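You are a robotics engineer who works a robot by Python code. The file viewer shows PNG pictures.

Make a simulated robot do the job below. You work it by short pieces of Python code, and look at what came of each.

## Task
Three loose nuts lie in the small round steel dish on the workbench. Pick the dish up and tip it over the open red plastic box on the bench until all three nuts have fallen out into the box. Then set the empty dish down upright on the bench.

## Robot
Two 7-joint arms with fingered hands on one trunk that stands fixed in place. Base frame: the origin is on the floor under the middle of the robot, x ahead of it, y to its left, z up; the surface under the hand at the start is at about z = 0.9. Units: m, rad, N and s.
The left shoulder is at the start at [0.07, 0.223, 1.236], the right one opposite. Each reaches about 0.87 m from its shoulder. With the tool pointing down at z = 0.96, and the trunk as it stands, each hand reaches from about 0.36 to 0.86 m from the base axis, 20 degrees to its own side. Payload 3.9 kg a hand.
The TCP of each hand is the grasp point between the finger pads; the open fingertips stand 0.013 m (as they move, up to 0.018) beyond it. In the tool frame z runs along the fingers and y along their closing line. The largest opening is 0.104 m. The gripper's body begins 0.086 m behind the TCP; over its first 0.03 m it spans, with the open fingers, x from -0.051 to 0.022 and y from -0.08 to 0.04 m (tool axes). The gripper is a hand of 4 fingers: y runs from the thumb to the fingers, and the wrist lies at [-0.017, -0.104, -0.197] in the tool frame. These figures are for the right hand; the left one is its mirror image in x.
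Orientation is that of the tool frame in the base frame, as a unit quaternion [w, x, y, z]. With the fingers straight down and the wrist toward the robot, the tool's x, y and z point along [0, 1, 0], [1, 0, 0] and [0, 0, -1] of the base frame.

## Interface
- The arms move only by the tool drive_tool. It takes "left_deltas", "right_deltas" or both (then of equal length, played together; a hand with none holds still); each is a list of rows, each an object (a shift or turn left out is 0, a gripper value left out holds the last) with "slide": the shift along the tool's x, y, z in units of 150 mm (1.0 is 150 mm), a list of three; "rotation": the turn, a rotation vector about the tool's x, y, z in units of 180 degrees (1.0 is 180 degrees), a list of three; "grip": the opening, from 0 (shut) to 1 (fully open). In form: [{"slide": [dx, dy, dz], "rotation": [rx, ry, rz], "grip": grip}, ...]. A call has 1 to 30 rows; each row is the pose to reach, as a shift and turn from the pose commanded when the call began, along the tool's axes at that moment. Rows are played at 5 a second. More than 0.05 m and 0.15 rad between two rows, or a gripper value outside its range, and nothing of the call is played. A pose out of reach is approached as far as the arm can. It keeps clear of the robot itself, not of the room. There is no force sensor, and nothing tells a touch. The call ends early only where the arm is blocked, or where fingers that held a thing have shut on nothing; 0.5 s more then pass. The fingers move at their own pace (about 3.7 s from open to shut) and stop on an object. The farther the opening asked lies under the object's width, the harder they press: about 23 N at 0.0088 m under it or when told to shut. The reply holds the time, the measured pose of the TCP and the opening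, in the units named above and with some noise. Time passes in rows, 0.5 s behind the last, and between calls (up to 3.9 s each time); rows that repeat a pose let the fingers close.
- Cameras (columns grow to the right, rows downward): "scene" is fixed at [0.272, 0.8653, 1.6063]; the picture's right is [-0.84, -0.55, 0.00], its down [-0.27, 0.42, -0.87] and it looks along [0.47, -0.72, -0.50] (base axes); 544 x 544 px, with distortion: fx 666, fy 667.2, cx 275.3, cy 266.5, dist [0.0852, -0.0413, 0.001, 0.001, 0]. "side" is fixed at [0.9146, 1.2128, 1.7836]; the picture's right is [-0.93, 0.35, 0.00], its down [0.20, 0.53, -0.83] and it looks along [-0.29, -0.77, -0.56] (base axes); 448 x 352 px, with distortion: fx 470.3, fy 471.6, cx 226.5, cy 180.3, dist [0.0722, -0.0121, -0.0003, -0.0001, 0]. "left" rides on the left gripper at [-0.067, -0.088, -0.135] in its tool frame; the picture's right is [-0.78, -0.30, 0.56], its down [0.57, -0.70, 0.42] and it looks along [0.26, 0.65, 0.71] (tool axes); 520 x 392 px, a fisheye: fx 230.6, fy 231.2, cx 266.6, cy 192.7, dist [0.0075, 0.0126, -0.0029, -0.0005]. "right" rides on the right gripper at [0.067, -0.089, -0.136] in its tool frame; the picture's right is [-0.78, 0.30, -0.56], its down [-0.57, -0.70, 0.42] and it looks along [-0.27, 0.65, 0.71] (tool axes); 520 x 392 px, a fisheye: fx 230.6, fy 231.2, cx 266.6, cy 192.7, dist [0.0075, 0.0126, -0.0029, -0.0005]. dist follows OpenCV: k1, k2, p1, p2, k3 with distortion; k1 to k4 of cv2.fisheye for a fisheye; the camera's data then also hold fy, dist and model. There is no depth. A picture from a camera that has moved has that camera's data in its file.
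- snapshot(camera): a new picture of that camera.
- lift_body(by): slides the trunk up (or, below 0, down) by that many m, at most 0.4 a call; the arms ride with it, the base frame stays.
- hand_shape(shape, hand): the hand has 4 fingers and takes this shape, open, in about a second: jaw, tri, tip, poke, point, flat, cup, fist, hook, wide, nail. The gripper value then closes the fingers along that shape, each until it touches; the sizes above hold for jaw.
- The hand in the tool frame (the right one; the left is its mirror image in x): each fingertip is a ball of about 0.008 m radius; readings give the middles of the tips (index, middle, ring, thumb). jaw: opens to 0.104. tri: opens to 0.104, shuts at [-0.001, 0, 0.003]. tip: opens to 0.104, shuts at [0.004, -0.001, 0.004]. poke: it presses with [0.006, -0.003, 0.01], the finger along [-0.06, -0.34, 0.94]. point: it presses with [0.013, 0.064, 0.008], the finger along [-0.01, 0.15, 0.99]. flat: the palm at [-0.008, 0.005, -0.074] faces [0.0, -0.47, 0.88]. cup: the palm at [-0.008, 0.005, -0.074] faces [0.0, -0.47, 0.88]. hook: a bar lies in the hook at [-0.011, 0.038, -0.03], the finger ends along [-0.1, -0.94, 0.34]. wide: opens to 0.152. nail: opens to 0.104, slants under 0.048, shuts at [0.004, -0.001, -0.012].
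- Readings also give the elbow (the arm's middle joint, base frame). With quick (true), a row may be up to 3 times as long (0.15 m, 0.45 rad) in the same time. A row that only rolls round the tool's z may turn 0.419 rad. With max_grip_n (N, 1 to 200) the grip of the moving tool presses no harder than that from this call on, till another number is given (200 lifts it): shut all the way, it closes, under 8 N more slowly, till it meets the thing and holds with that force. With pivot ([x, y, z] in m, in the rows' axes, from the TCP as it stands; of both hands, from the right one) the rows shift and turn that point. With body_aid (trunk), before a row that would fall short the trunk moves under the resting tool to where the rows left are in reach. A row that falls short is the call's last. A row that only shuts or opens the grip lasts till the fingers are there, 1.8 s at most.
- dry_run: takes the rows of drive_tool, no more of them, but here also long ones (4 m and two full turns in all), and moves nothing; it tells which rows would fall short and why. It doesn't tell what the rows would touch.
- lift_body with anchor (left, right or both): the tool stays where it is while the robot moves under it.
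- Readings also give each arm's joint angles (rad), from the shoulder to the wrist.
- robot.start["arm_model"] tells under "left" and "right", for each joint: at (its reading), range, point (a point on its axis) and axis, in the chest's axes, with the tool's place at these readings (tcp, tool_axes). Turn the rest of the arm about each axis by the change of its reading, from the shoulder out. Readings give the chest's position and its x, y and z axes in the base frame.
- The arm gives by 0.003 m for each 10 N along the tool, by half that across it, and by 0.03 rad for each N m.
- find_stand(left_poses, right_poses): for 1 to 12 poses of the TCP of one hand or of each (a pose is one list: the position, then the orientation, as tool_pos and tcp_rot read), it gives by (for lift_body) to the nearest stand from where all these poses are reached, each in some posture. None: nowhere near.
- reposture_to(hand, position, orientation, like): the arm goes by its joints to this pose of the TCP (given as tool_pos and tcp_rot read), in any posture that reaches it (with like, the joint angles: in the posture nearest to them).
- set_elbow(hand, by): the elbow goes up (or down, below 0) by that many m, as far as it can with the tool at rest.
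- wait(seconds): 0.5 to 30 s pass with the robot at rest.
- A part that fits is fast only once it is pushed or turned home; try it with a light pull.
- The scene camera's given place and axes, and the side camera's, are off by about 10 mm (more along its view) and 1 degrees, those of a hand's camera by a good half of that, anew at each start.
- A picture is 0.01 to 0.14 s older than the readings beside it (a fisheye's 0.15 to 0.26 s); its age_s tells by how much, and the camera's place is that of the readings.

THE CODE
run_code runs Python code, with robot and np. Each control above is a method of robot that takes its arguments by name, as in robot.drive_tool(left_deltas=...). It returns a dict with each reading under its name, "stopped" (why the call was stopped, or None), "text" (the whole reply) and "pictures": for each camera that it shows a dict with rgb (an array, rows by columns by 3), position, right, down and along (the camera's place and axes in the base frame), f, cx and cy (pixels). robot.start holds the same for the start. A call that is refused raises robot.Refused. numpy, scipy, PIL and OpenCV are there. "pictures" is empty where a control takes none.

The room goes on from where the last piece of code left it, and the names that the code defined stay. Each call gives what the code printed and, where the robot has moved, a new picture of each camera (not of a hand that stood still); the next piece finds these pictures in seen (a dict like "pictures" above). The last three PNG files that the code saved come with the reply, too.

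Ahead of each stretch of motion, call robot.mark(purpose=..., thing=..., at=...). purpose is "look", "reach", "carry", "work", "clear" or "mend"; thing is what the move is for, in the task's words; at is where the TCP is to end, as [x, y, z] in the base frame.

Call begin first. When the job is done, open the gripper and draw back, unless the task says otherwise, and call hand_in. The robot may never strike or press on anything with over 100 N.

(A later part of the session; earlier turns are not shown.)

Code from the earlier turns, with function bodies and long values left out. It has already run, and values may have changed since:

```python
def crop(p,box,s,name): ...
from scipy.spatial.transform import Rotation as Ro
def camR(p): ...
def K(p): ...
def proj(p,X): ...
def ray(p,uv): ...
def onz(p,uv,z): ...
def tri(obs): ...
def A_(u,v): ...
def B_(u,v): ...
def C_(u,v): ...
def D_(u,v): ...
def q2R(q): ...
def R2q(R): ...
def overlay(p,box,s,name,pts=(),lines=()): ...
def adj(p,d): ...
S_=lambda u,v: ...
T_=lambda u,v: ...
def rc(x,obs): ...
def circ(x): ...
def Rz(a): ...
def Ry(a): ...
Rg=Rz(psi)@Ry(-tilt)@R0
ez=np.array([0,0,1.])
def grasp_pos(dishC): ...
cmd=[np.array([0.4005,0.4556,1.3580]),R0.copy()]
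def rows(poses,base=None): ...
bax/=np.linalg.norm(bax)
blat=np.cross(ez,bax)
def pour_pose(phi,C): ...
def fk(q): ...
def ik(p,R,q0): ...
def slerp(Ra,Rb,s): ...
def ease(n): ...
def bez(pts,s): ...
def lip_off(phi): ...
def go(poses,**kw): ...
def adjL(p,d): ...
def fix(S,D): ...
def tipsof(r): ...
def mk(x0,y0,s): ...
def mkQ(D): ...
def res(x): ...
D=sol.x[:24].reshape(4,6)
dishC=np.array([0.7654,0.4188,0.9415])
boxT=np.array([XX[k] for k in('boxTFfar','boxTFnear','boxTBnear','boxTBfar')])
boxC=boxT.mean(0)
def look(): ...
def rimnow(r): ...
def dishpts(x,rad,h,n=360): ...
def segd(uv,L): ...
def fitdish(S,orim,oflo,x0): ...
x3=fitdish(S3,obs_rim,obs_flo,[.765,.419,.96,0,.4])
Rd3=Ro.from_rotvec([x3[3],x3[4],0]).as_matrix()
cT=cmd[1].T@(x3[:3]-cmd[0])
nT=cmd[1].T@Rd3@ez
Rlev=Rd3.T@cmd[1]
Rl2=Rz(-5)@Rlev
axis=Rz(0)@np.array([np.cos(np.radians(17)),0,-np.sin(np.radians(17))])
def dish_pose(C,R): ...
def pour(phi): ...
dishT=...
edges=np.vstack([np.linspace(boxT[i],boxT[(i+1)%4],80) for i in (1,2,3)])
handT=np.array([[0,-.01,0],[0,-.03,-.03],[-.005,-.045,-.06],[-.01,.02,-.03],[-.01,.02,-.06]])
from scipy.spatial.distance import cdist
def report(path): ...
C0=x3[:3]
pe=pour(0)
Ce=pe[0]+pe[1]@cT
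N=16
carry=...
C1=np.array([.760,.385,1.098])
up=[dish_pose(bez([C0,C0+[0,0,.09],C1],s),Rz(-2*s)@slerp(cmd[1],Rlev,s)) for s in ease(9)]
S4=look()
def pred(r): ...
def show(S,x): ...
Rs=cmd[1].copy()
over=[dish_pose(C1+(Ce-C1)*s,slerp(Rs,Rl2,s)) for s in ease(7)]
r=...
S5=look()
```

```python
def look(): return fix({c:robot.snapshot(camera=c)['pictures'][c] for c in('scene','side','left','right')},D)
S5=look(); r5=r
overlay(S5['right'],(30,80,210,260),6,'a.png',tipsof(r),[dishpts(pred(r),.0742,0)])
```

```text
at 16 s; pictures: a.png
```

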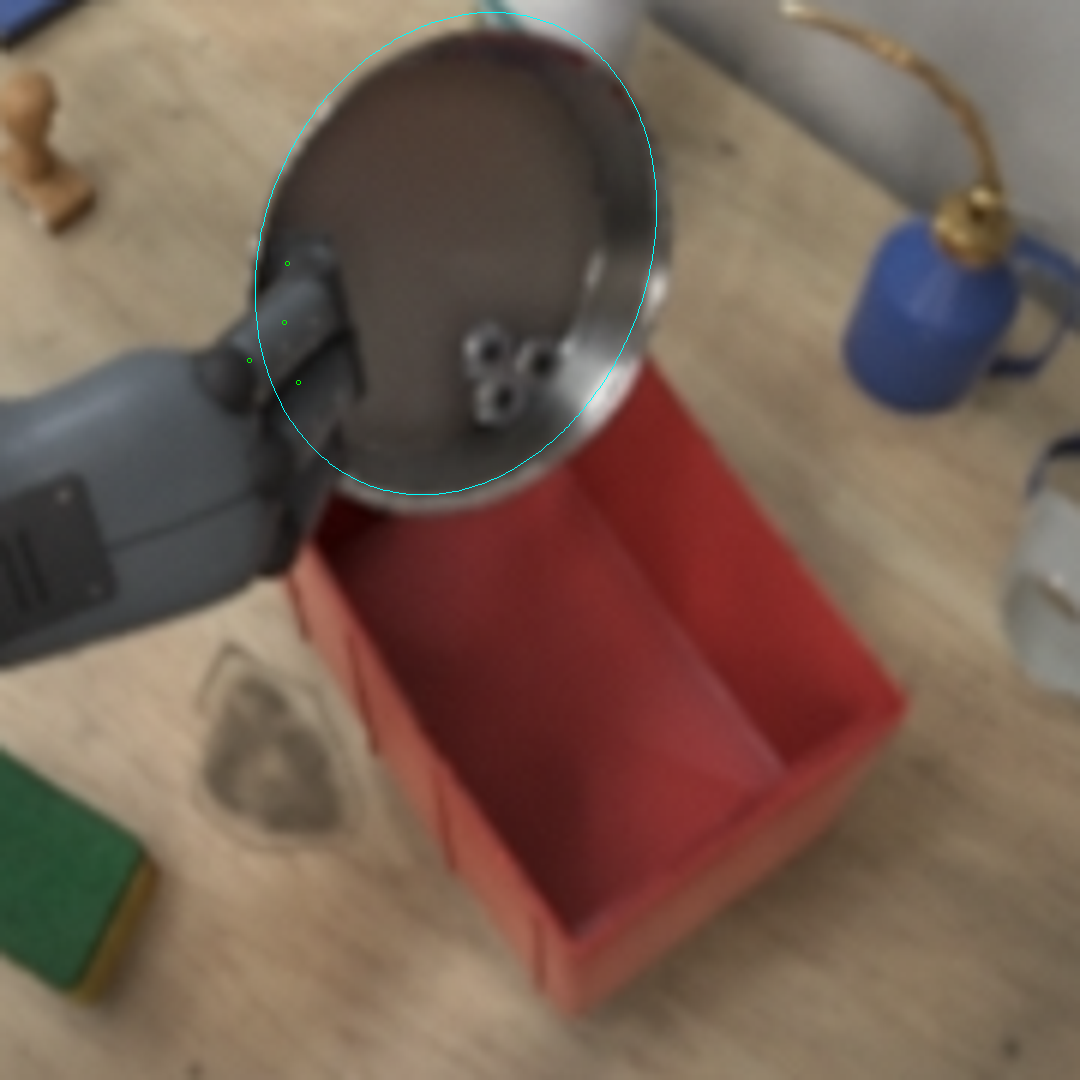

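```python
xp=pred(r)
d_=mk(30,80,6); a_=mk(180,120,5)
u,v=proj(S5['scene'],xp[:3])[0].astype(int); b_=mk(u-100,v-100,5)
u,v=proj(S5['side'],xp[:3])[0].astype(int); c_=mk(u-65,v-65,8)
o={'right':[d_(*x) for x in[(256,240),(320,112),(400,50),(490,27),(590,50),(655,140),(670,270),(635,380),(560,458),(430,510),(345,495)]],
'scene':[b_(*x) for x in[(330,331),(420,362),(510,425),(610,510),(690,600)]],
'side':[c_(*x) for x in[(298,510),(350,445),(450,420),(570,419),(680,445),(745,485)]],
'left':[a_(*x) for x in[(420,350),(530,255),(660,181),(620,275),(540,368),(470,425)]]}
x5=fitdish(S5,o,{},xp); print(xp)
n5=Ro.from_rotvec([x5[3],x5[4],0]).as_matrix()@ez
cT5=cmd[1].T@(x5[:3]-cmd[0]); nT5=cmd[1].T@n5
hv=np.cross(nT,nT5); print(cT5,nT5,np.degrees(np.linalg.norm(hv)),hv/np.linalg.norm(hv))
nT0=Rg.T@ez; h0=np.cross(nT,nT0); print(np.degrees(np.linalg.norm(h0))); h0/=np.linalg.norm(h0); print(h0)
def swing(b): return Ro.from_rotvec(h0*np.radians(b)).as_matrix()
print(swing(8)@cT)
def pour2(phi):
    p,R,g=pour(phi); s=np.clip((phi-62)/58,0,1.3)
    R2=Rz(13*s)@R
    return (p+s*(0.008*blat-0.008*bax+np.array([0,0,-.002])),R2,0.0)
for phi in (62,80,95,110,124,135):
    p,R,_=pour2(phi)
    for b in (8,20,35,45):
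        Rb=R@swing(b); n=Rb@nT; d=-ez+n*n[2]; d/=np.linalg.norm(d); lip=p+Rb@cT+.074*d
        print(phi,b,'tilt',round(np.degrees(np.arccos(n[2]))),'az',round(np.degrees(np.arctan2(n[1],n[0]))),'lip along/lat/z',((lip-boxC)@np.c_[bax,blat,ez]).round(3),'clr',cdist(dishT@Rb.T+p,edges).min().round(3),'wr',(p+R@[.017,-.104,-.197]).round(2))
```

```text
[ 0.7398  0.2099  1.1151  0.948  -0.2979] [ 54.31848098 -17.07120726] 0.7867213621682891
[ 0.74437832  0.21644832  1.1147725   1.0153231  -0.17793651]
[0.01022298 0.06213711 0.02898851] [ 0.10411229  0.63218264 -0.76779277] 6.658599784280209 [-0.9782692  -0.0740838  -0.19365166]
21.05126134709869
[-0.97442096  0.20367501  0.09497521]
[0.01459849 0.06387264 0.02839016]
62 8 tilt 60 az -109 lip along/lat/z [-0.017 -0.004  0.031] clr 0.045 wr [0.47 0.25 1.18]
62 20 tilt 62 az -123 lip along/lat/z [-0.008 -0.018  0.036] clr 0.048 wr [0.47 0.25 1.18]
62 35 tilt 67 az -139 lip along/lat/z [-0.003 -0.034  0.04 ] clr 0.046 wr [0.47 0.25 1.18]
62 45 tilt 71 az -148 lip along/lat/z [-0.001 -0.044  0.041] clr 0.045 wr [0.47 0.25 1.18]
80 8 tilt 76 az -108 lip along/lat/z [-0.023  0.004  0.015] clr 0.037 wr [0.47 0.22 1.18]
80 20 tilt 76 az -120 lip along/lat/z [-0.01  -0.005  0.018] clr 0.04 wr [0.47 0.22 1.18]
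80 35 tilt 78 az -136 lip along/lat/z [ 0.001 -0.019  0.021] clr 0.037 wr [0.47 0.22 1.18]
80 45 tilt 79 az -146 lip along/lat/z [ 0.007 -0.029  0.023] clr 0.034 wr [0.47 0.22 1.18]
95 8 tilt 89 az -108 lip along/lat/z [-0.028  0.008  0.007] clr 0.028 wr [0.48 0.2  1.19]
95 20 tilt 88 az -120 lip along/lat/z [-0.013  0.003  0.007] clr 0.033 wr [0.48 0.2  1.19]
95 35 tilt 87 az -135 lip along/lat/z [ 0.004 -0.009  0.008] clr 0.032 wr [0.48 0.2  1.19]
95 45 tilt 86 az -145 lip along/lat/z [ 0.012 -0.019  0.009] clr 0.03 wr [0.48 0.2  1.19]
110 8 tilt 102 az -110 lip along/lat/z [-0.033  0.01   0.001] clr 0.022 wr [0.48 0.17 1.19]
110 20 tilt 99 az -122 lip along/lat/z [-0.016  0.007 -0.002] clr 0.024 wr [0.48 0.17 1.19]
110 35 tilt 95 az -137 lip along/lat/z [ 0.005 -0.003 -0.003] clr 0.028 wr [0.48 0.17 1.19]
110 45 tilt 93 az -146 lip along/lat/z [ 0.017 -0.014 -0.004] clr 0.024 wr [0.48 0.17 1.19]
124 8 tilt 113 az -113 lip along/lat/z [-0.038  0.01  -0.004] clr 0.018 wr [0.48 0.14 1.19]
124 20 tilt 108 az -125 lip along/lat/z [-0.019  0.008 -0.01 ] clr 0.019 wr [0.48 0.14 1.19]
124 35 tilt 102 az -139 lip along/lat/z [ 0.005 -0.002 -0.015] clr 0.021 wr [0.48 0.14 1.19]
124 45 tilt 97 az -148 lip along/lat/z [ 0.019 -0.014 -0.017] clr 0.016 wr [0.48 0.14 1.19]
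135 8 tilt 121 az -117 lip along/lat/z [-0.042  0.008 -0.007] clr 0.018 wr [0.47 0.13 1.19]
135 20 tilt 115 az -129 lip along/lat/z [-0.022  0.006 -0.015] clr 0.019 wr [0.47 0.13 1.19]
135 35 tilt 106 az -142 lip along/lat/z [ 0.004 -0.005 -0.023] clr 0.013 wr [0.47 0.13 1.19]
135 45 tilt 100 az -151 lip along/lat/z [ 0.02  -0.018 -0.026] clr 0.008 wr [0.47 0.13 1.19]
at 16 s; pictures: none, as the robot has not moved
```

```python
p5,R5=cmd[0].copy(),cmd[1].copy()
a2=Rz(-8)@np.array([np.cos(np.radians(-3)),0,-np.sin(np.radians(-3))])
dcT=cT5-swing(8)@cT
def lipvec(R,b):
    Rb=R@swing(b); n=Rb@nT; d=-ez+n*n[2]; d/=np.linalg.norm(d); return Rb@cT+R@dcT+.074*d,n
lip5=p5+lipvec(R5,8)[0]
lipE=boxC-0.018*bax+0.002*blat+[0,0,0.0]
def pour3(th):
    R=Ro.from_rotvec(a2*np.radians(th)).as_matrix()@R5
    s=min(1,th/32); s=s*(2-s)
    return (lip5+(lipE-lip5)*s-lipvec(R,8+th/3)[0],R,0.0)
for th in (0,15,30,45,58,70):
    p,R,_=pour3(th)
    for b in (8,20,35,45):
        lv,n=lipvec(R,b); Rb=R@swing(b)
        print(th,b,'tilt',round(np.degrees(np.arccos(n[2]))),'az',round(np.degrees(np.arctan2(n[1],n[0]))),'lip',((p+lv-boxC)@np.c_[bax,blat,ez]).round(3),'clr',cdist(dishT@Rb.T+p+R@dcT,edges).min().round(3),'tcp',p.round(3),'wr',(p+R@[.017,-.104,-.197]).round(2),'cam',(p+R@[-.067,-.088,-.135]).round(2))
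ths=[3,8,13,18,22,26,30,34,38,42,46,50,53,55]
print(robot.dry_run(left_deltas=rows([pour3(t) for t in ths]))['text'])
```

```text
0 8 tilt 60 az -109 lip [-0.016 -0.005  0.026] clr 0.041 tcp [0.68  0.244 1.104] wr [0.47 0.25 1.18] cam [0.51 0.23 1.08]
0 20 tilt 62 az -123 lip [-0.008 -0.019  0.031] clr 0.043 tcp [0.68  0.244 1.104] wr [0.47 0.25 1.18] cam [0.51 0.23 1.08]
0 35 tilt 67 az -139 lip [-0.002 -0.036  0.035] clr 0.041 tcp [0.68  0.244 1.104] wr [0.47 0.25 1.18] cam [0.51 0.23 1.08]
0 45 tilt 71 az -148 lip [-0.001 -0.046  0.036] clr 0.04 tcp [0.68  0.244 1.104] wr [0.47 0.25 1.18] cam [0.51 0.23 1.08]
15 8 tilt 75 az -107 lip [-0.023  0.003  0.006] clr 0.03 tcp [0.684 0.232 1.098] wr [0.47 0.22 1.16] cam [0.51 0.22 1.06]
15 20 tilt 76 az -120 lip [-0.011 -0.006  0.009] clr 0.032 tcp [0.684 0.232 1.098] wr [0.47 0.22 1.16] cam [0.51 0.22 1.06]
15 35 tilt 78 az -135 lip [-0.    -0.019  0.011] clr 0.029 tcp [0.684 0.232 1.098] wr [0.47 0.22 1.16] cam [0.51 0.22 1.06]
15 45 tilt 81 az -145 lip [ 0.005 -0.028  0.013] clr 0.026 tcp [0.684 0.232 1.098] wr [0.47 0.22 1.16] cam [0.51 0.22 1.06]
30 8 tilt 89 az -106 lip [-0.029  0.006  0.   ] clr 0.025 tcp [0.682 0.219 1.101] wr [0.47 0.19 1.15] cam [0.51 0.22 1.06]
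30 20 tilt 90 az -118 lip [-0.016  0.001  0.   ] clr 0.028 tcp [0.682 0.219 1.101] wr [0.47 0.19 1.15] cam [0.51 0.22 1.06]
30 35 tilt 91 az -133 lip [-0.001 -0.009 -0.   ] clr 0.026 tcp [0.682 0.219 1.101] wr [0.47 0.19 1.15] cam [0.51 0.22 1.06]
30 45 tilt 91 az -143 lip [ 0.008 -0.017 -0.   ] clr 0.022 tcp [0.682 0.219 1.101] wr [0.47 0.19 1.15] cam [0.51 0.22 1.06]
45 8 tilt 104 az -106 lip [-0.036  0.004  0.004] clr 0.029 tcp [0.676 0.205 1.11 ] wr [0.46 0.16 1.14] cam [0.51 0.21 1.06]
45 20 tilt 104 az -118 lip [-0.022  0.003  0.001] clr 0.028 tcp [0.676 0.205 1.11 ] wr [0.46 0.16 1.14] cam [0.51 0.21 1.06]
45 35 tilt 103 az -133 lip [-0.004 -0.003 -0.003] clr 0.026 tcp [0.676 0.205 1.11 ] wr [0.46 0.16 1.14] cam [0.51 0.21 1.06]
45 45 tilt 102 az -144 lip [ 0.008 -0.01  -0.006] clr 0.022 tcp [0.676 0.205 1.11 ] wr [0.46 0.16 1.14] cam [0.51 0.21 1.06]
58 8 tilt 117 az -106 lip [-0.042 -0.001  0.011] clr 0.035 tcp [0.67  0.194 1.116] wr [0.45 0.14 1.13] cam [0.5  0.21 1.07]
58 20 tilt 116 az -119 lip [-0.028  0.002  0.004] clr 0.03 tcp [0.67  0.194 1.116] wr [0.45 0.14 1.13] cam [0.5  0.21 1.07]
58 35 tilt 113 az -135 lip [-0.007 -0.    -0.004] clr 0.025 tcp [0.67  0.194 1.116] wr [0.45 0.14 1.13] cam [0.5  0.21 1.07]
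58 45 tilt 111 az -146 lip [ 0.006 -0.007 -0.009] clr 0.021 tcp [0.67  0.194 1.116] wr [0.45 0.14 1.13] cam [0.5  0.21 1.07]
70 8 tilt 129 az -106 lip [-0.048 -0.006  0.019] clr 0.037 tcp [0.662 0.186 1.12 ] wr [0.45 0.13 1.11] cam [0.5  0.21 1.07]
70 20 tilt 127 az -121 lip [-0.034  0.001  0.01 ] clr 0.032 tcp [0.662 0.186 1.12 ] wr [0.45 0.13 1.11] cam [0.5  0.21 1.07]
70 35 tilt 123 az -139 lip [-0.012  0.001 -0.003] clr 0.025 tcp [0.662 0.186 1.12 ] wr [0.45 0.13 1.11] cam [0.5  0.21 1.07]
70 45 tilt 118 az -149 lip [ 0.003 -0.005 -0.011] clr 0.02 tcp [0.662 0.186 1.12 ] wr [0.45 0.13 1.11] cam [0.5  0.21 1.07]
every row is in reach
left fingertips at the last pose, as now bent (base frame): [[0.678, 0.196, 1.104], [0.679, 0.188, 1.122], [0.682, 0.172, 1.135], [0.669, 0.201, 1.117]]
at 16 s; pictures: scene, side
```

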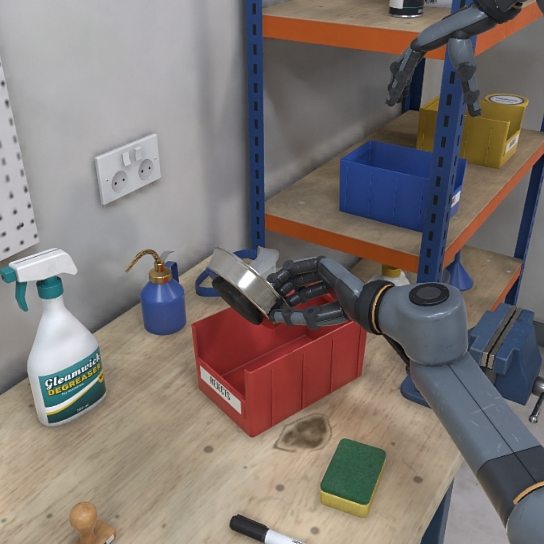

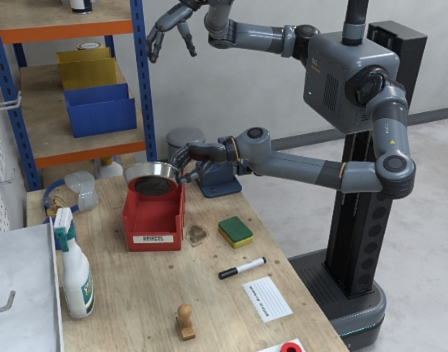

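```python
robot.mark(purpose='work',thing='small round steel dish, tipped over the red plastic box',at=pour3(55)[0].tolist())
r=go([pour3(t) for t in ths])
S6=look()
crop(S6['right'],(30,80,210,260),6,'a.png')
crop(S6['side'],(100,140,220,260),8,'b.png')
crop(S6['scene'],(170,230,390,450),5,'c.png')
```

```text
time_s: 18.7
left_tool_pos: [0.6712, 0.1956, 1.1148]
left_tcp_rot: [-0.407, 0.622, 0.044, 0.668]
left_gripper_width: 0.0002
left_shape: jaw
left_fingertips: [[-0.007, 0.0061, 0.0035], [0.0113, 0.0062, 0.0044], [0.0295, 0.0118, -0.0003], [0.0011, -0.0074, 0.0032]]
left_joint angles: [0.84, 1.051, -1.182, 1.953, -0.389, -1.117, -0.326]
left_elbow: [0.2636, 0.4331, 1.1541]
right_tool_pos: [0.6046, -0.0506, 1.3232]
right_tcp_rot: [-0.001, 0.706, 0.708, 0.0]
right_gripper_width: 0.1035
right_shape: jaw
right_fingertips: [[0.012, 0.0596, 0.0027], [-0.0118, 0.0606, 0.004], [-0.0353, 0.0595, -0.0006], [-0.0007, -0.0607, 0.0011]]
right_joint angles: [1.531, 0.681, -0.663, 1.651, 1.045, -1.92, 1.023]
right_elbow: [0.3667, -0.3002, 1.2918]
left joints allow a turn about the tool's z of: [2.793, -3.142]
trunk travel left (down, up): [-0.688, 0.252]
chest position: [0.0009, 0.0007, 1.2342]
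chest axes: [[1.0, 0.0, -0.0007], [0.0, 1.0, -0.0002], [0.0007, 0.0002, 1.0]]
err [-0.0001 -0.0012  0.0004] [-0.0023  0.     -0.0037]
at 19 s; pictures: scene, left, side, a.png, b.png, c.png
```

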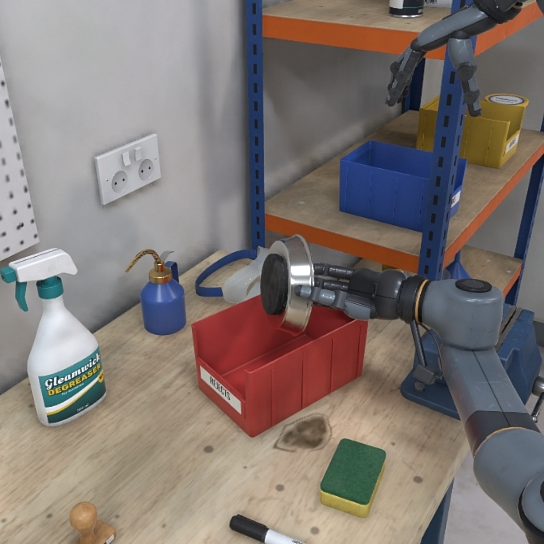

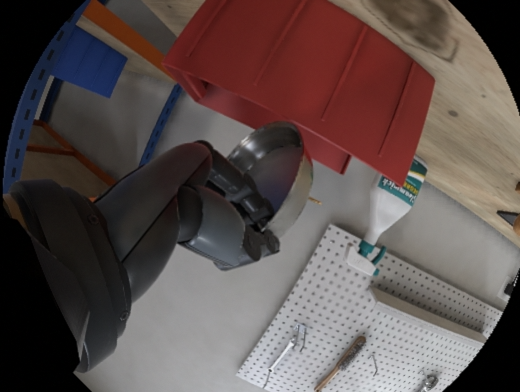

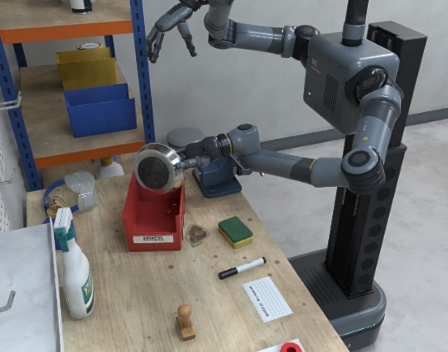

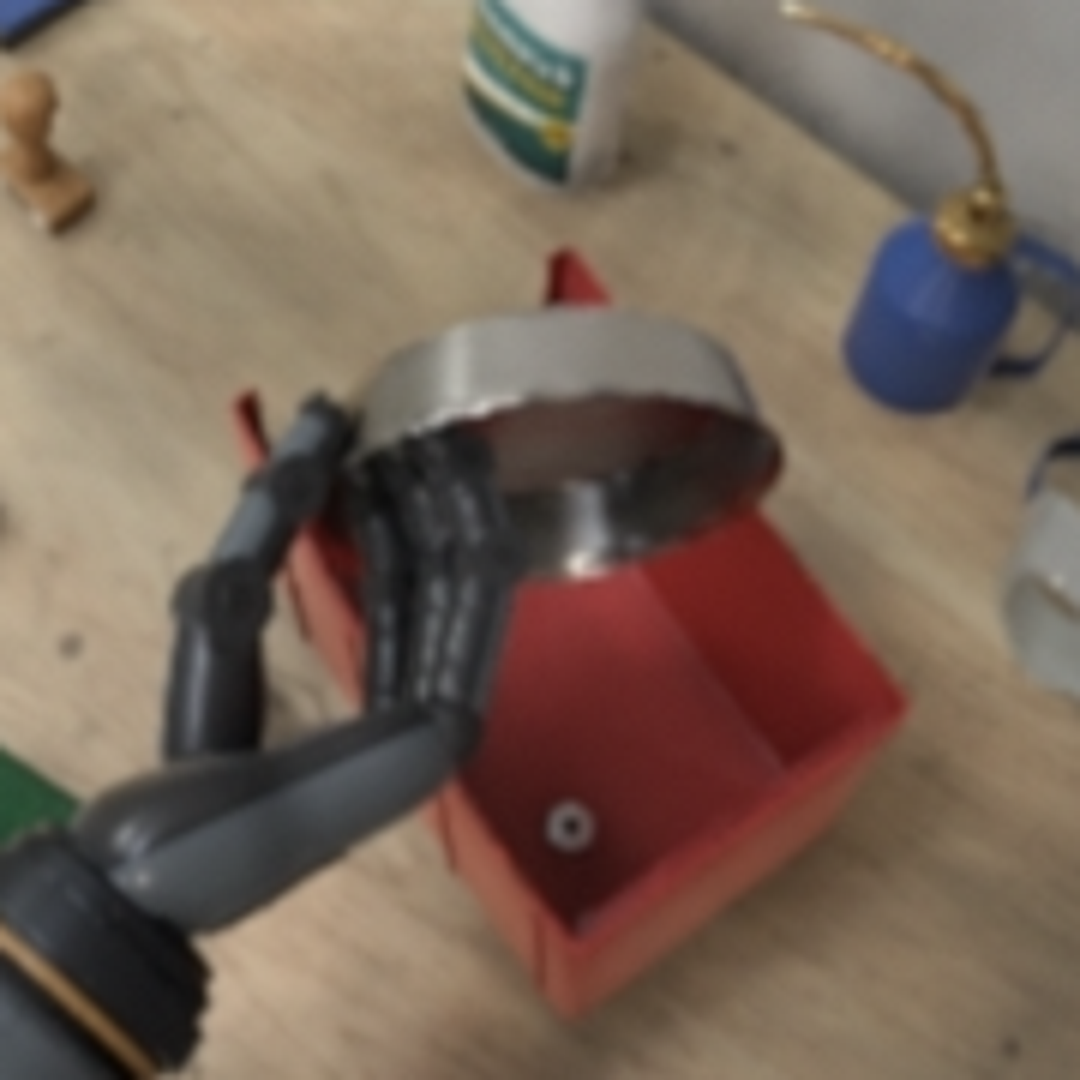

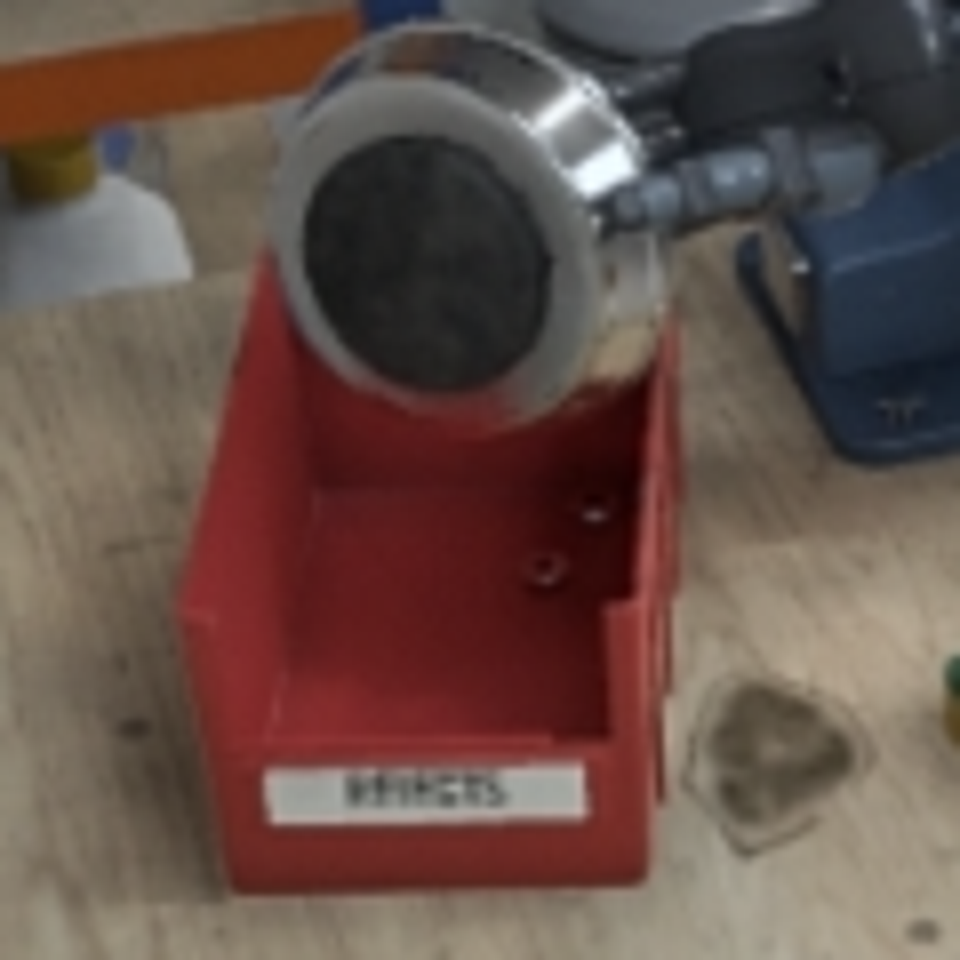

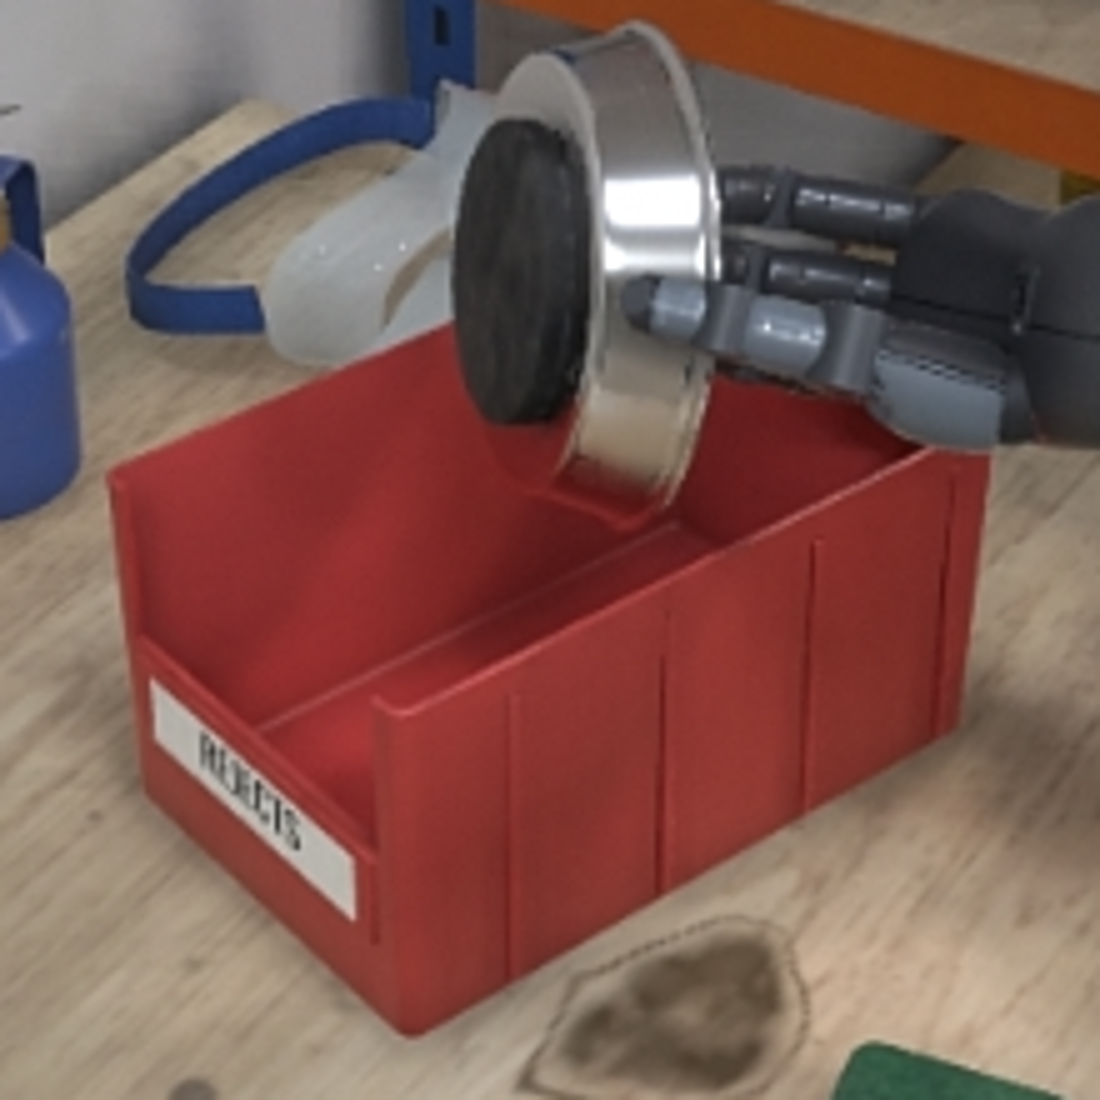

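```python
r6=r
d_=mk(30,80,6); c_=mk(100,140,8)
print(onz(S6['right'],d_(570,826),.913),onz(S6['side'],c_(546,567),.913),onz(S6['side'],c_(595,508),.913))
def avg(c,n=6):
    ims=[robot.snapshot(camera=c)['pictures'][c]['rgb'].astype(float) for i in range(n)]
    return np.mean(ims,0)
g=lambda im:{'rgb':255*(im/255)**.6}
crop(g(avg('left')),(200,100,340,260),7,'a.png')
crop(g(avg('side')),(115,180,195,260),12,'b.png')
crop(g(avg('right')),(0,20,280,392),3,'c.png')
```

```text
[0.68913814 0.11434331 0.913     ] [0.68776358 0.11752121 0.913     ] [0.66091409 0.08808183 0.913     ]
at 19 s; pictures: a.png, b.png, c.png
```

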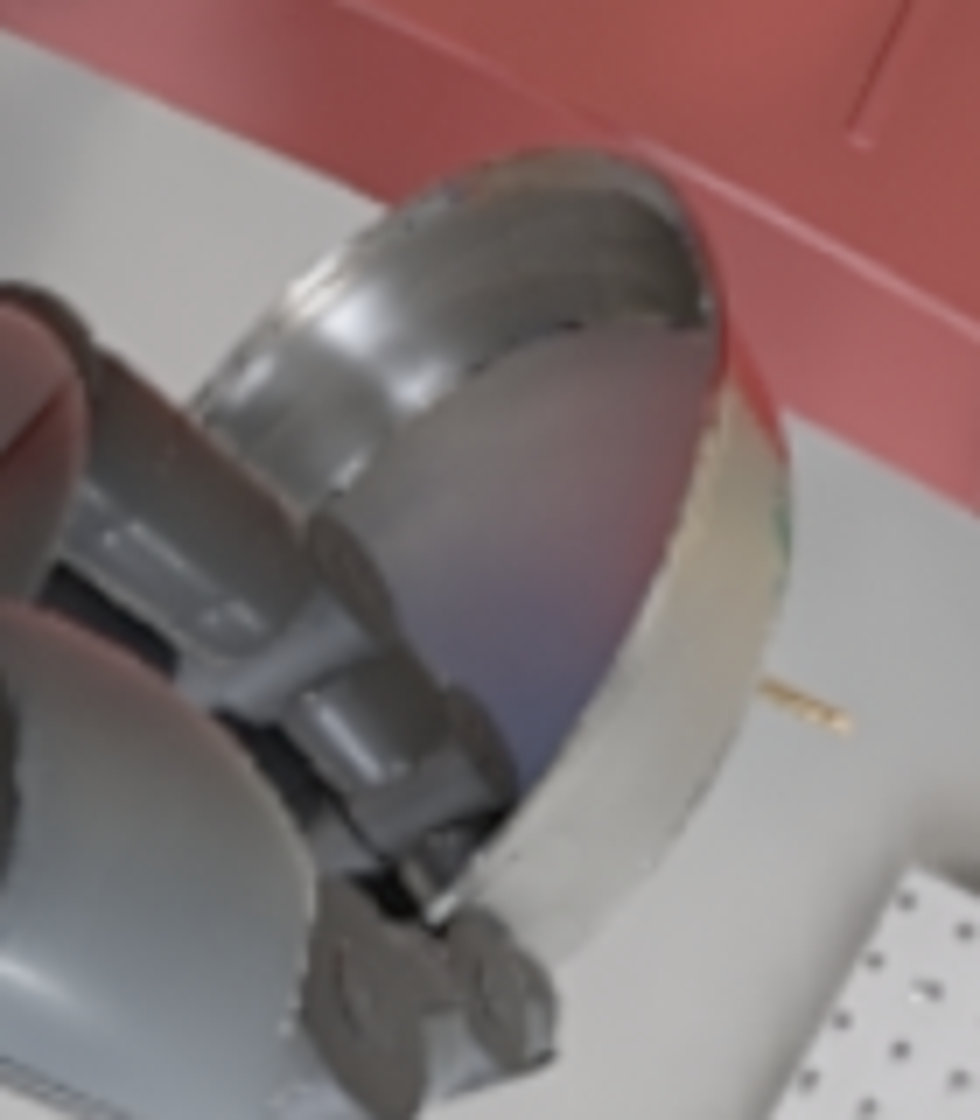

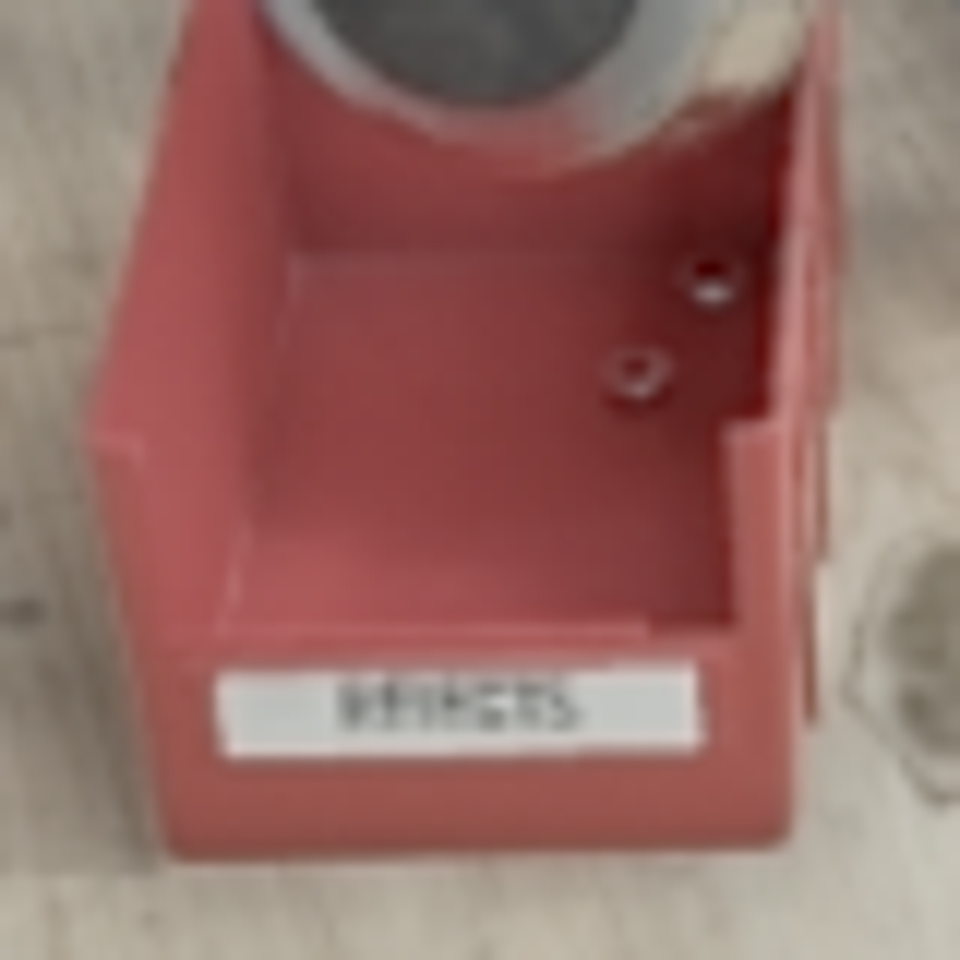

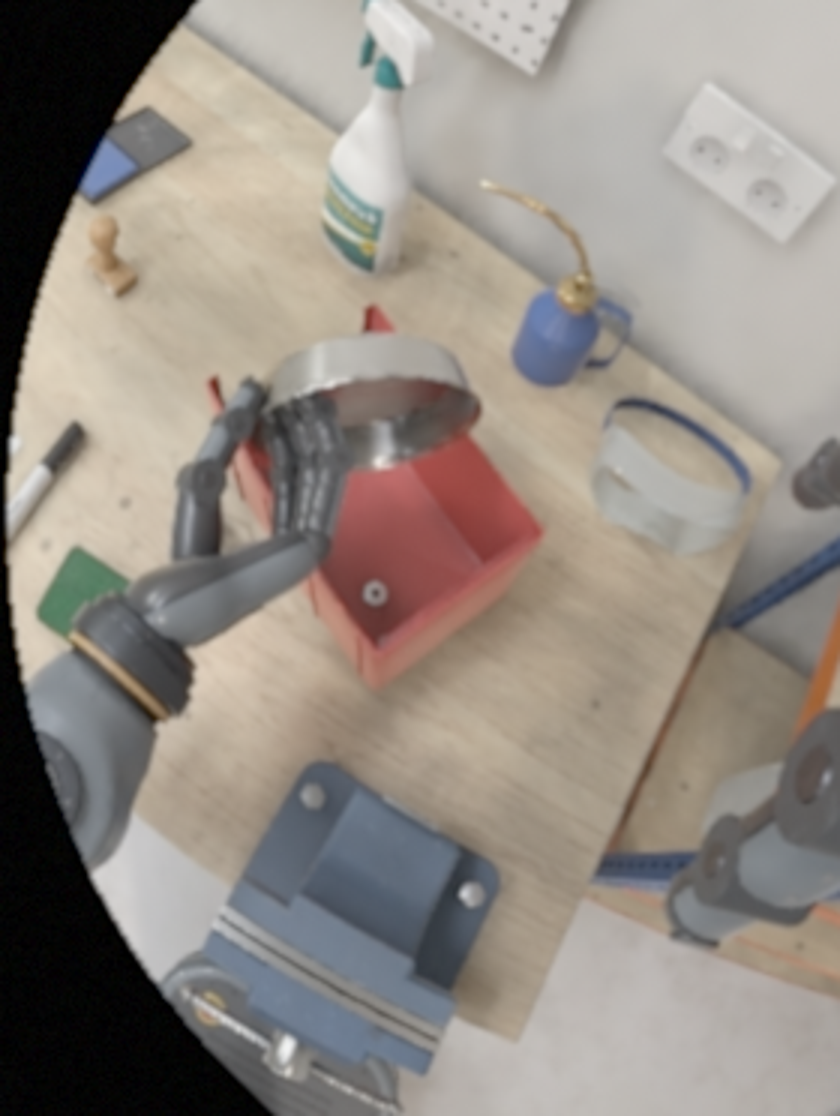

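```python
p6,R6=cmd[0].copy(),cmd[1].copy()
Rset=Rg@swing(21).T@swing(4)   # hand pitched up for about 17 deg of sag
cTs=swing(4)@cT
Rset=Ro.from_rotvec(np.cross(Rset@swing(4)@nT,ez)).as_matrix()@Rset if False else Rlev@swing(4).T
print((Rset@swing(4)@nT).round(3))
pset=dishC-Rset@cTs; phov=pset+[0,0,.03]
N=26
tt=np.arange(1,N+1)/N
ang=Ro.from_matrix(R6.T@Rset).magnitude(); print(ang)
w=np.r_[.3,.7,np.ones(13),.8,.5,.2]; sr=np.r_[np.cumsum(w)/w.sum(),np.ones(N-len(w))]
back=[(bez([p6,p6+[.005,.03,.015],[.685,.30,1.13],[phov[0],phov[1]+.005,1.14],phov],s),slerp(R6,Rset,sr[i]),0.0) for i,s in enumerate(ease(N))]
report(back)
print([min(cdist(dishT@(R@swing(b)).T+p,edges).min() for p,R,_ in back).round(3) for b in(0,10,20,35)])
print(robot.dry_run(left_deltas=rows(back))['text'])
```

```text
[-0. -0.  1.]
2.029759203374013
tilt 112 az -96 tcp [0.671 0.197 1.115] clr 0.04 0.062 cam [0.5  0.21 1.07] wr [0.45 0.15 1.13] step 0.001 0.039 [-0.39 -1.11 -0.3 ]
tilt 107 az -95 tcp [0.672 0.199 1.115] clr 0.041 0.066 cam [0.5  0.2  1.06] wr [0.46 0.15 1.14] step 0.002 0.092 [-0.38 -1.11 -0.23]
tilt 99 az -94 tcp [0.672 0.202 1.116] clr 0.043 0.073 cam [0.51 0.2  1.06] wr [0.46 0.15 1.14] step 0.003 0.131 [-0.37 -1.12 -0.14]
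tilt 92 az -93 tcp [0.673 0.205 1.118] clr 0.046 0.08 cam [0.51 0.19 1.07] wr [0.46 0.15 1.15] step 0.004 0.131 [-0.36 -1.11 -0.05]
tilt 85 az -91 tcp [0.673 0.211 1.119] clr 0.049 0.086 cam [0.51 0.19 1.07] wr [0.46 0.16 1.16] step 0.006 0.131 [-0.34 -1.1   0.04]
tilt 77 az -90 tcp [0.674 0.218 1.121] clr 0.053 0.092 cam [0.51 0.18 1.07] wr [0.46 0.16 1.17] step 0.007 0.131 [-0.32 -1.09  0.13]
tilt 70 az -89 tcp [0.676 0.226 1.123] clr 0.058 0.096 cam [0.51 0.18 1.08] wr [0.46 0.18 1.17] step 0.009 0.131 [-0.3  -1.07  0.21]
tilt 62 az -88 tcp [0.677 0.236 1.124] clr 0.062 0.097 cam [0.52 0.18 1.09] wr [0.47 0.19 1.18] step 0.01 0.131 [-0.28 -1.05  0.3 ]
tilt 55 az -87 tcp [0.679 0.248 1.125] clr 0.064 0.097 cam [0.52 0.19 1.09] wr [0.47 0.2  1.18] step 0.012 0.131 [-0.25 -1.02  0.39]
tilt 47 az -86 tcp [0.68  0.261 1.125] clr 0.067 0.097 cam [0.52 0.19 1.1 ] wr [0.47 0.22 1.19] step 0.013 0.131 [-0.22 -0.99  0.47]
tilt 40 az -84 tcp [0.682 0.276 1.125] clr 0.069 0.097 cam [0.52 0.2  1.11] wr [0.47 0.24 1.19] step 0.015 0.131 [-0.19 -0.95  0.55]
tilt 33 az -83 tcp [0.684 0.291 1.123] clr 0.07 0.095 cam [0.53 0.21 1.12] wr [0.48 0.26 1.19] step 0.016 0.131 [-0.16 -0.91  0.63]
tilt 25 az -80 tcp [0.686 0.307 1.12 ] clr 0.07 0.093 cam [0.53 0.23 1.12] wr [0.48 0.28 1.19] step 0.016 0.131 [-0.13 -0.86  0.7 ]
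tilt 18 az -76 tcp [0.689 0.323 1.115] clr 0.069 0.092 cam [0.54 0.24 1.13] wr [0.48 0.3  1.19] step 0.017 0.131 [-0.09 -0.81  0.76]
tilt 11 az -67 tcp [0.691 0.339 1.108] clr 0.069 0.092 cam [0.54 0.25 1.13] wr [0.48 0.32 1.18] step 0.017 0.131 [-0.06 -0.76  0.82]
tilt 6 az -45 tcp [0.693 0.353 1.098] clr 0.069 0.092 cam [0.54 0.27 1.13] wr [0.48 0.34 1.17] step 0.017 0.105 [-0.04 -0.71  0.87]
tilt 4 az -4 tcp [0.694 0.366 1.086] clr 0.068 0.093 cam [0.55 0.28 1.12] wr [0.48 0.36 1.16] step 0.018 0.065 [-0.03 -0.66  0.9 ]
tilt 4 az 18 tcp [0.696 0.376 1.071] clr 0.068 0.095 cam [0.55 0.29 1.11] wr [0.49 0.37 1.15] step 0.018 0.026 [-0.04 -0.61  0.91]
tilt 4 az 18 tcp [0.697 0.385 1.054] clr 0.069 0.097 cam [0.55 0.3  1.09] wr [0.49 0.38 1.13] step 0.019 0.0 [-0.07 -0.56  0.91]
tilt 4 az 18 tcp [0.698 0.391 1.035] clr 0.07 0.099 cam [0.55 0.31 1.07] wr [0.49 0.38 1.11] step 0.02 0.0 [-0.11 -0.51  0.91]
tilt 4 az 18 tcp [0.698 0.395 1.015] clr 0.069 0.096 cam [0.55 0.31 1.05] wr [0.49 0.39 1.09] step 0.02 0.0 [-0.15 -0.46  0.91]
tilt 4 az 18 tcp [0.699 0.398 0.996] clr 0.072 0.095 cam [0.55 0.31 1.03] wr [0.49 0.39 1.07] step 0.019 0.0 [-0.19 -0.42  0.91]
tilt 4 az 18 tcp [0.699 0.399 0.979] clr 0.078 0.095 cam [0.55 0.31 1.02] wr [0.49 0.39 1.06] step 0.017 0.0 [-0.23 -0.38  0.91]
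tilt 4 az 18 tcp [0.699 0.399 0.966] clr 0.084 0.095 cam [0.55 0.31 1.  ] wr [0.49 0.39 1.04] step 0.014 0.0 [-0.27 -0.35  0.9 ]
tilt 4 az 18 tcp [0.699 0.399 0.957] clr 0.089 0.095 cam [0.55 0.31 0.99] wr [0.49 0.39 1.03] step 0.009 0.0 [-0.29 -0.32  0.9 ]
tilt 4 az 18 tcp [0.699 0.399 0.954] clr 0.091 0.096 cam [0.55 0.31 0.99] wr [0.49 0.39 1.03] step 0.003 0.0 [-0.3  -0.32  0.9 ]
[np.float64(0.04), np.float64(0.034), np.float64(0.032), np.float64(0.03)]
every row is in reach
left fingertips at the last pose, as now bent (base frame): [[0.706, 0.392, 0.955], [0.705, 0.41, 0.955], [0.705, 0.428, 0.963], [0.695, 0.399, 0.946]]
at 19 s; pictures: scene, side
```

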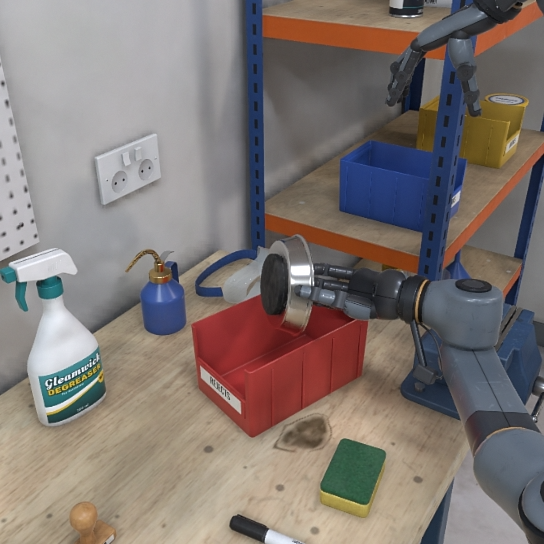

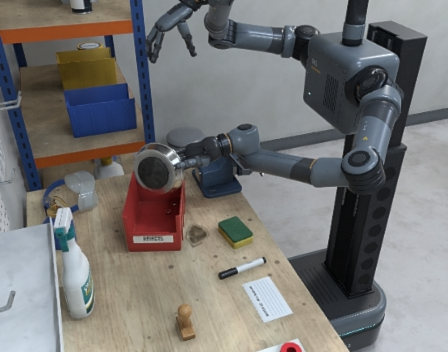

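```python
Rset=Rlev@swing(9).T; cTs=swing(9)@cT
pset=dishC+[.004,0,0]-Rset@cTs; phov=pset+[0,0,.032]
back=[(bez([p6,p6+[.005,.03,.005],[.685,.30,1.115],[phov[0],phov[1]+.005,1.13],phov],s),slerp(R6,Rset,sr[i]),0.0) for i,s in enumerate(ease(N))]
clr=[min(cdist(dishT@(R@swing(b)).T+p,edges).min() for p,R,_ in back).round(3) for b in(0,10,20,35)]; print(clr)
assert min(clr)>.02
robot.mark(purpose='carry',thing='empty steel dish',at=pset.tolist())
r=go(back)
S7=look(); r7=r; show(S7,pred(r))
crop(S7['right'],(0,70,200,270),5,'d.png')
```

```text
[np.float64(0.04), np.float64(0.034), np.float64(0.031), np.float64(0.03)]
time_s: 24.4
left_tool_pos: [0.7024, 0.3994, 0.9542]
left_tcp_rot: [0.199, 0.644, 0.694, 0.252]
left_gripper_width: 0.0003
left_shape: jaw
left_fingertips: [[-0.007, 0.0099, 0.0051], [0.0118, 0.006, 0.003], [0.03, 0.0122, -0.0021], [-0.0004, -0.0053, 0.0024]]
left_joint angles: [0.194, 0.733, -0.25, 1.539, -0.113, -0.417, 0.866]
left_elbow: [0.1549, 0.4076, 1.0269]
right_tool_pos: [0.6046, -0.0504, 1.3233]
right_tcp_rot: [-0.001, 0.706, 0.708, 0.0]
right_gripper_width: 0.1035
right_shape: jaw
right_fingertips: [[0.012, 0.0596, 0.0027], [-0.0118, 0.0606, 0.004], [-0.0353, 0.0595, -0.0006], [-0.0007, -0.0607, 0.0011]]
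right_joint angles: [1.527, 0.681, -0.663, 1.655, 1.044, -1.918, 1.025]
right_elbow: [0.3668, -0.3, 1.2948]
left joints allow a turn about the tool's z of: [5.585, -3.316]
trunk travel left (down, up): [-0.688, 0.252]
chest position: [0.0018, 0.0007, 1.2361]
chest axes: [[1.0, 0.0, -0.0007], [0.0, 1.0, -0.0003], [0.0007, 0.0003, 1.0]]
err [-0.0008  0.0005 -0.0013] [-0.0002 -0.0024 -0.0015]
at 24 s; pictures: scene, left, side, b.png, c.png, d.png
```

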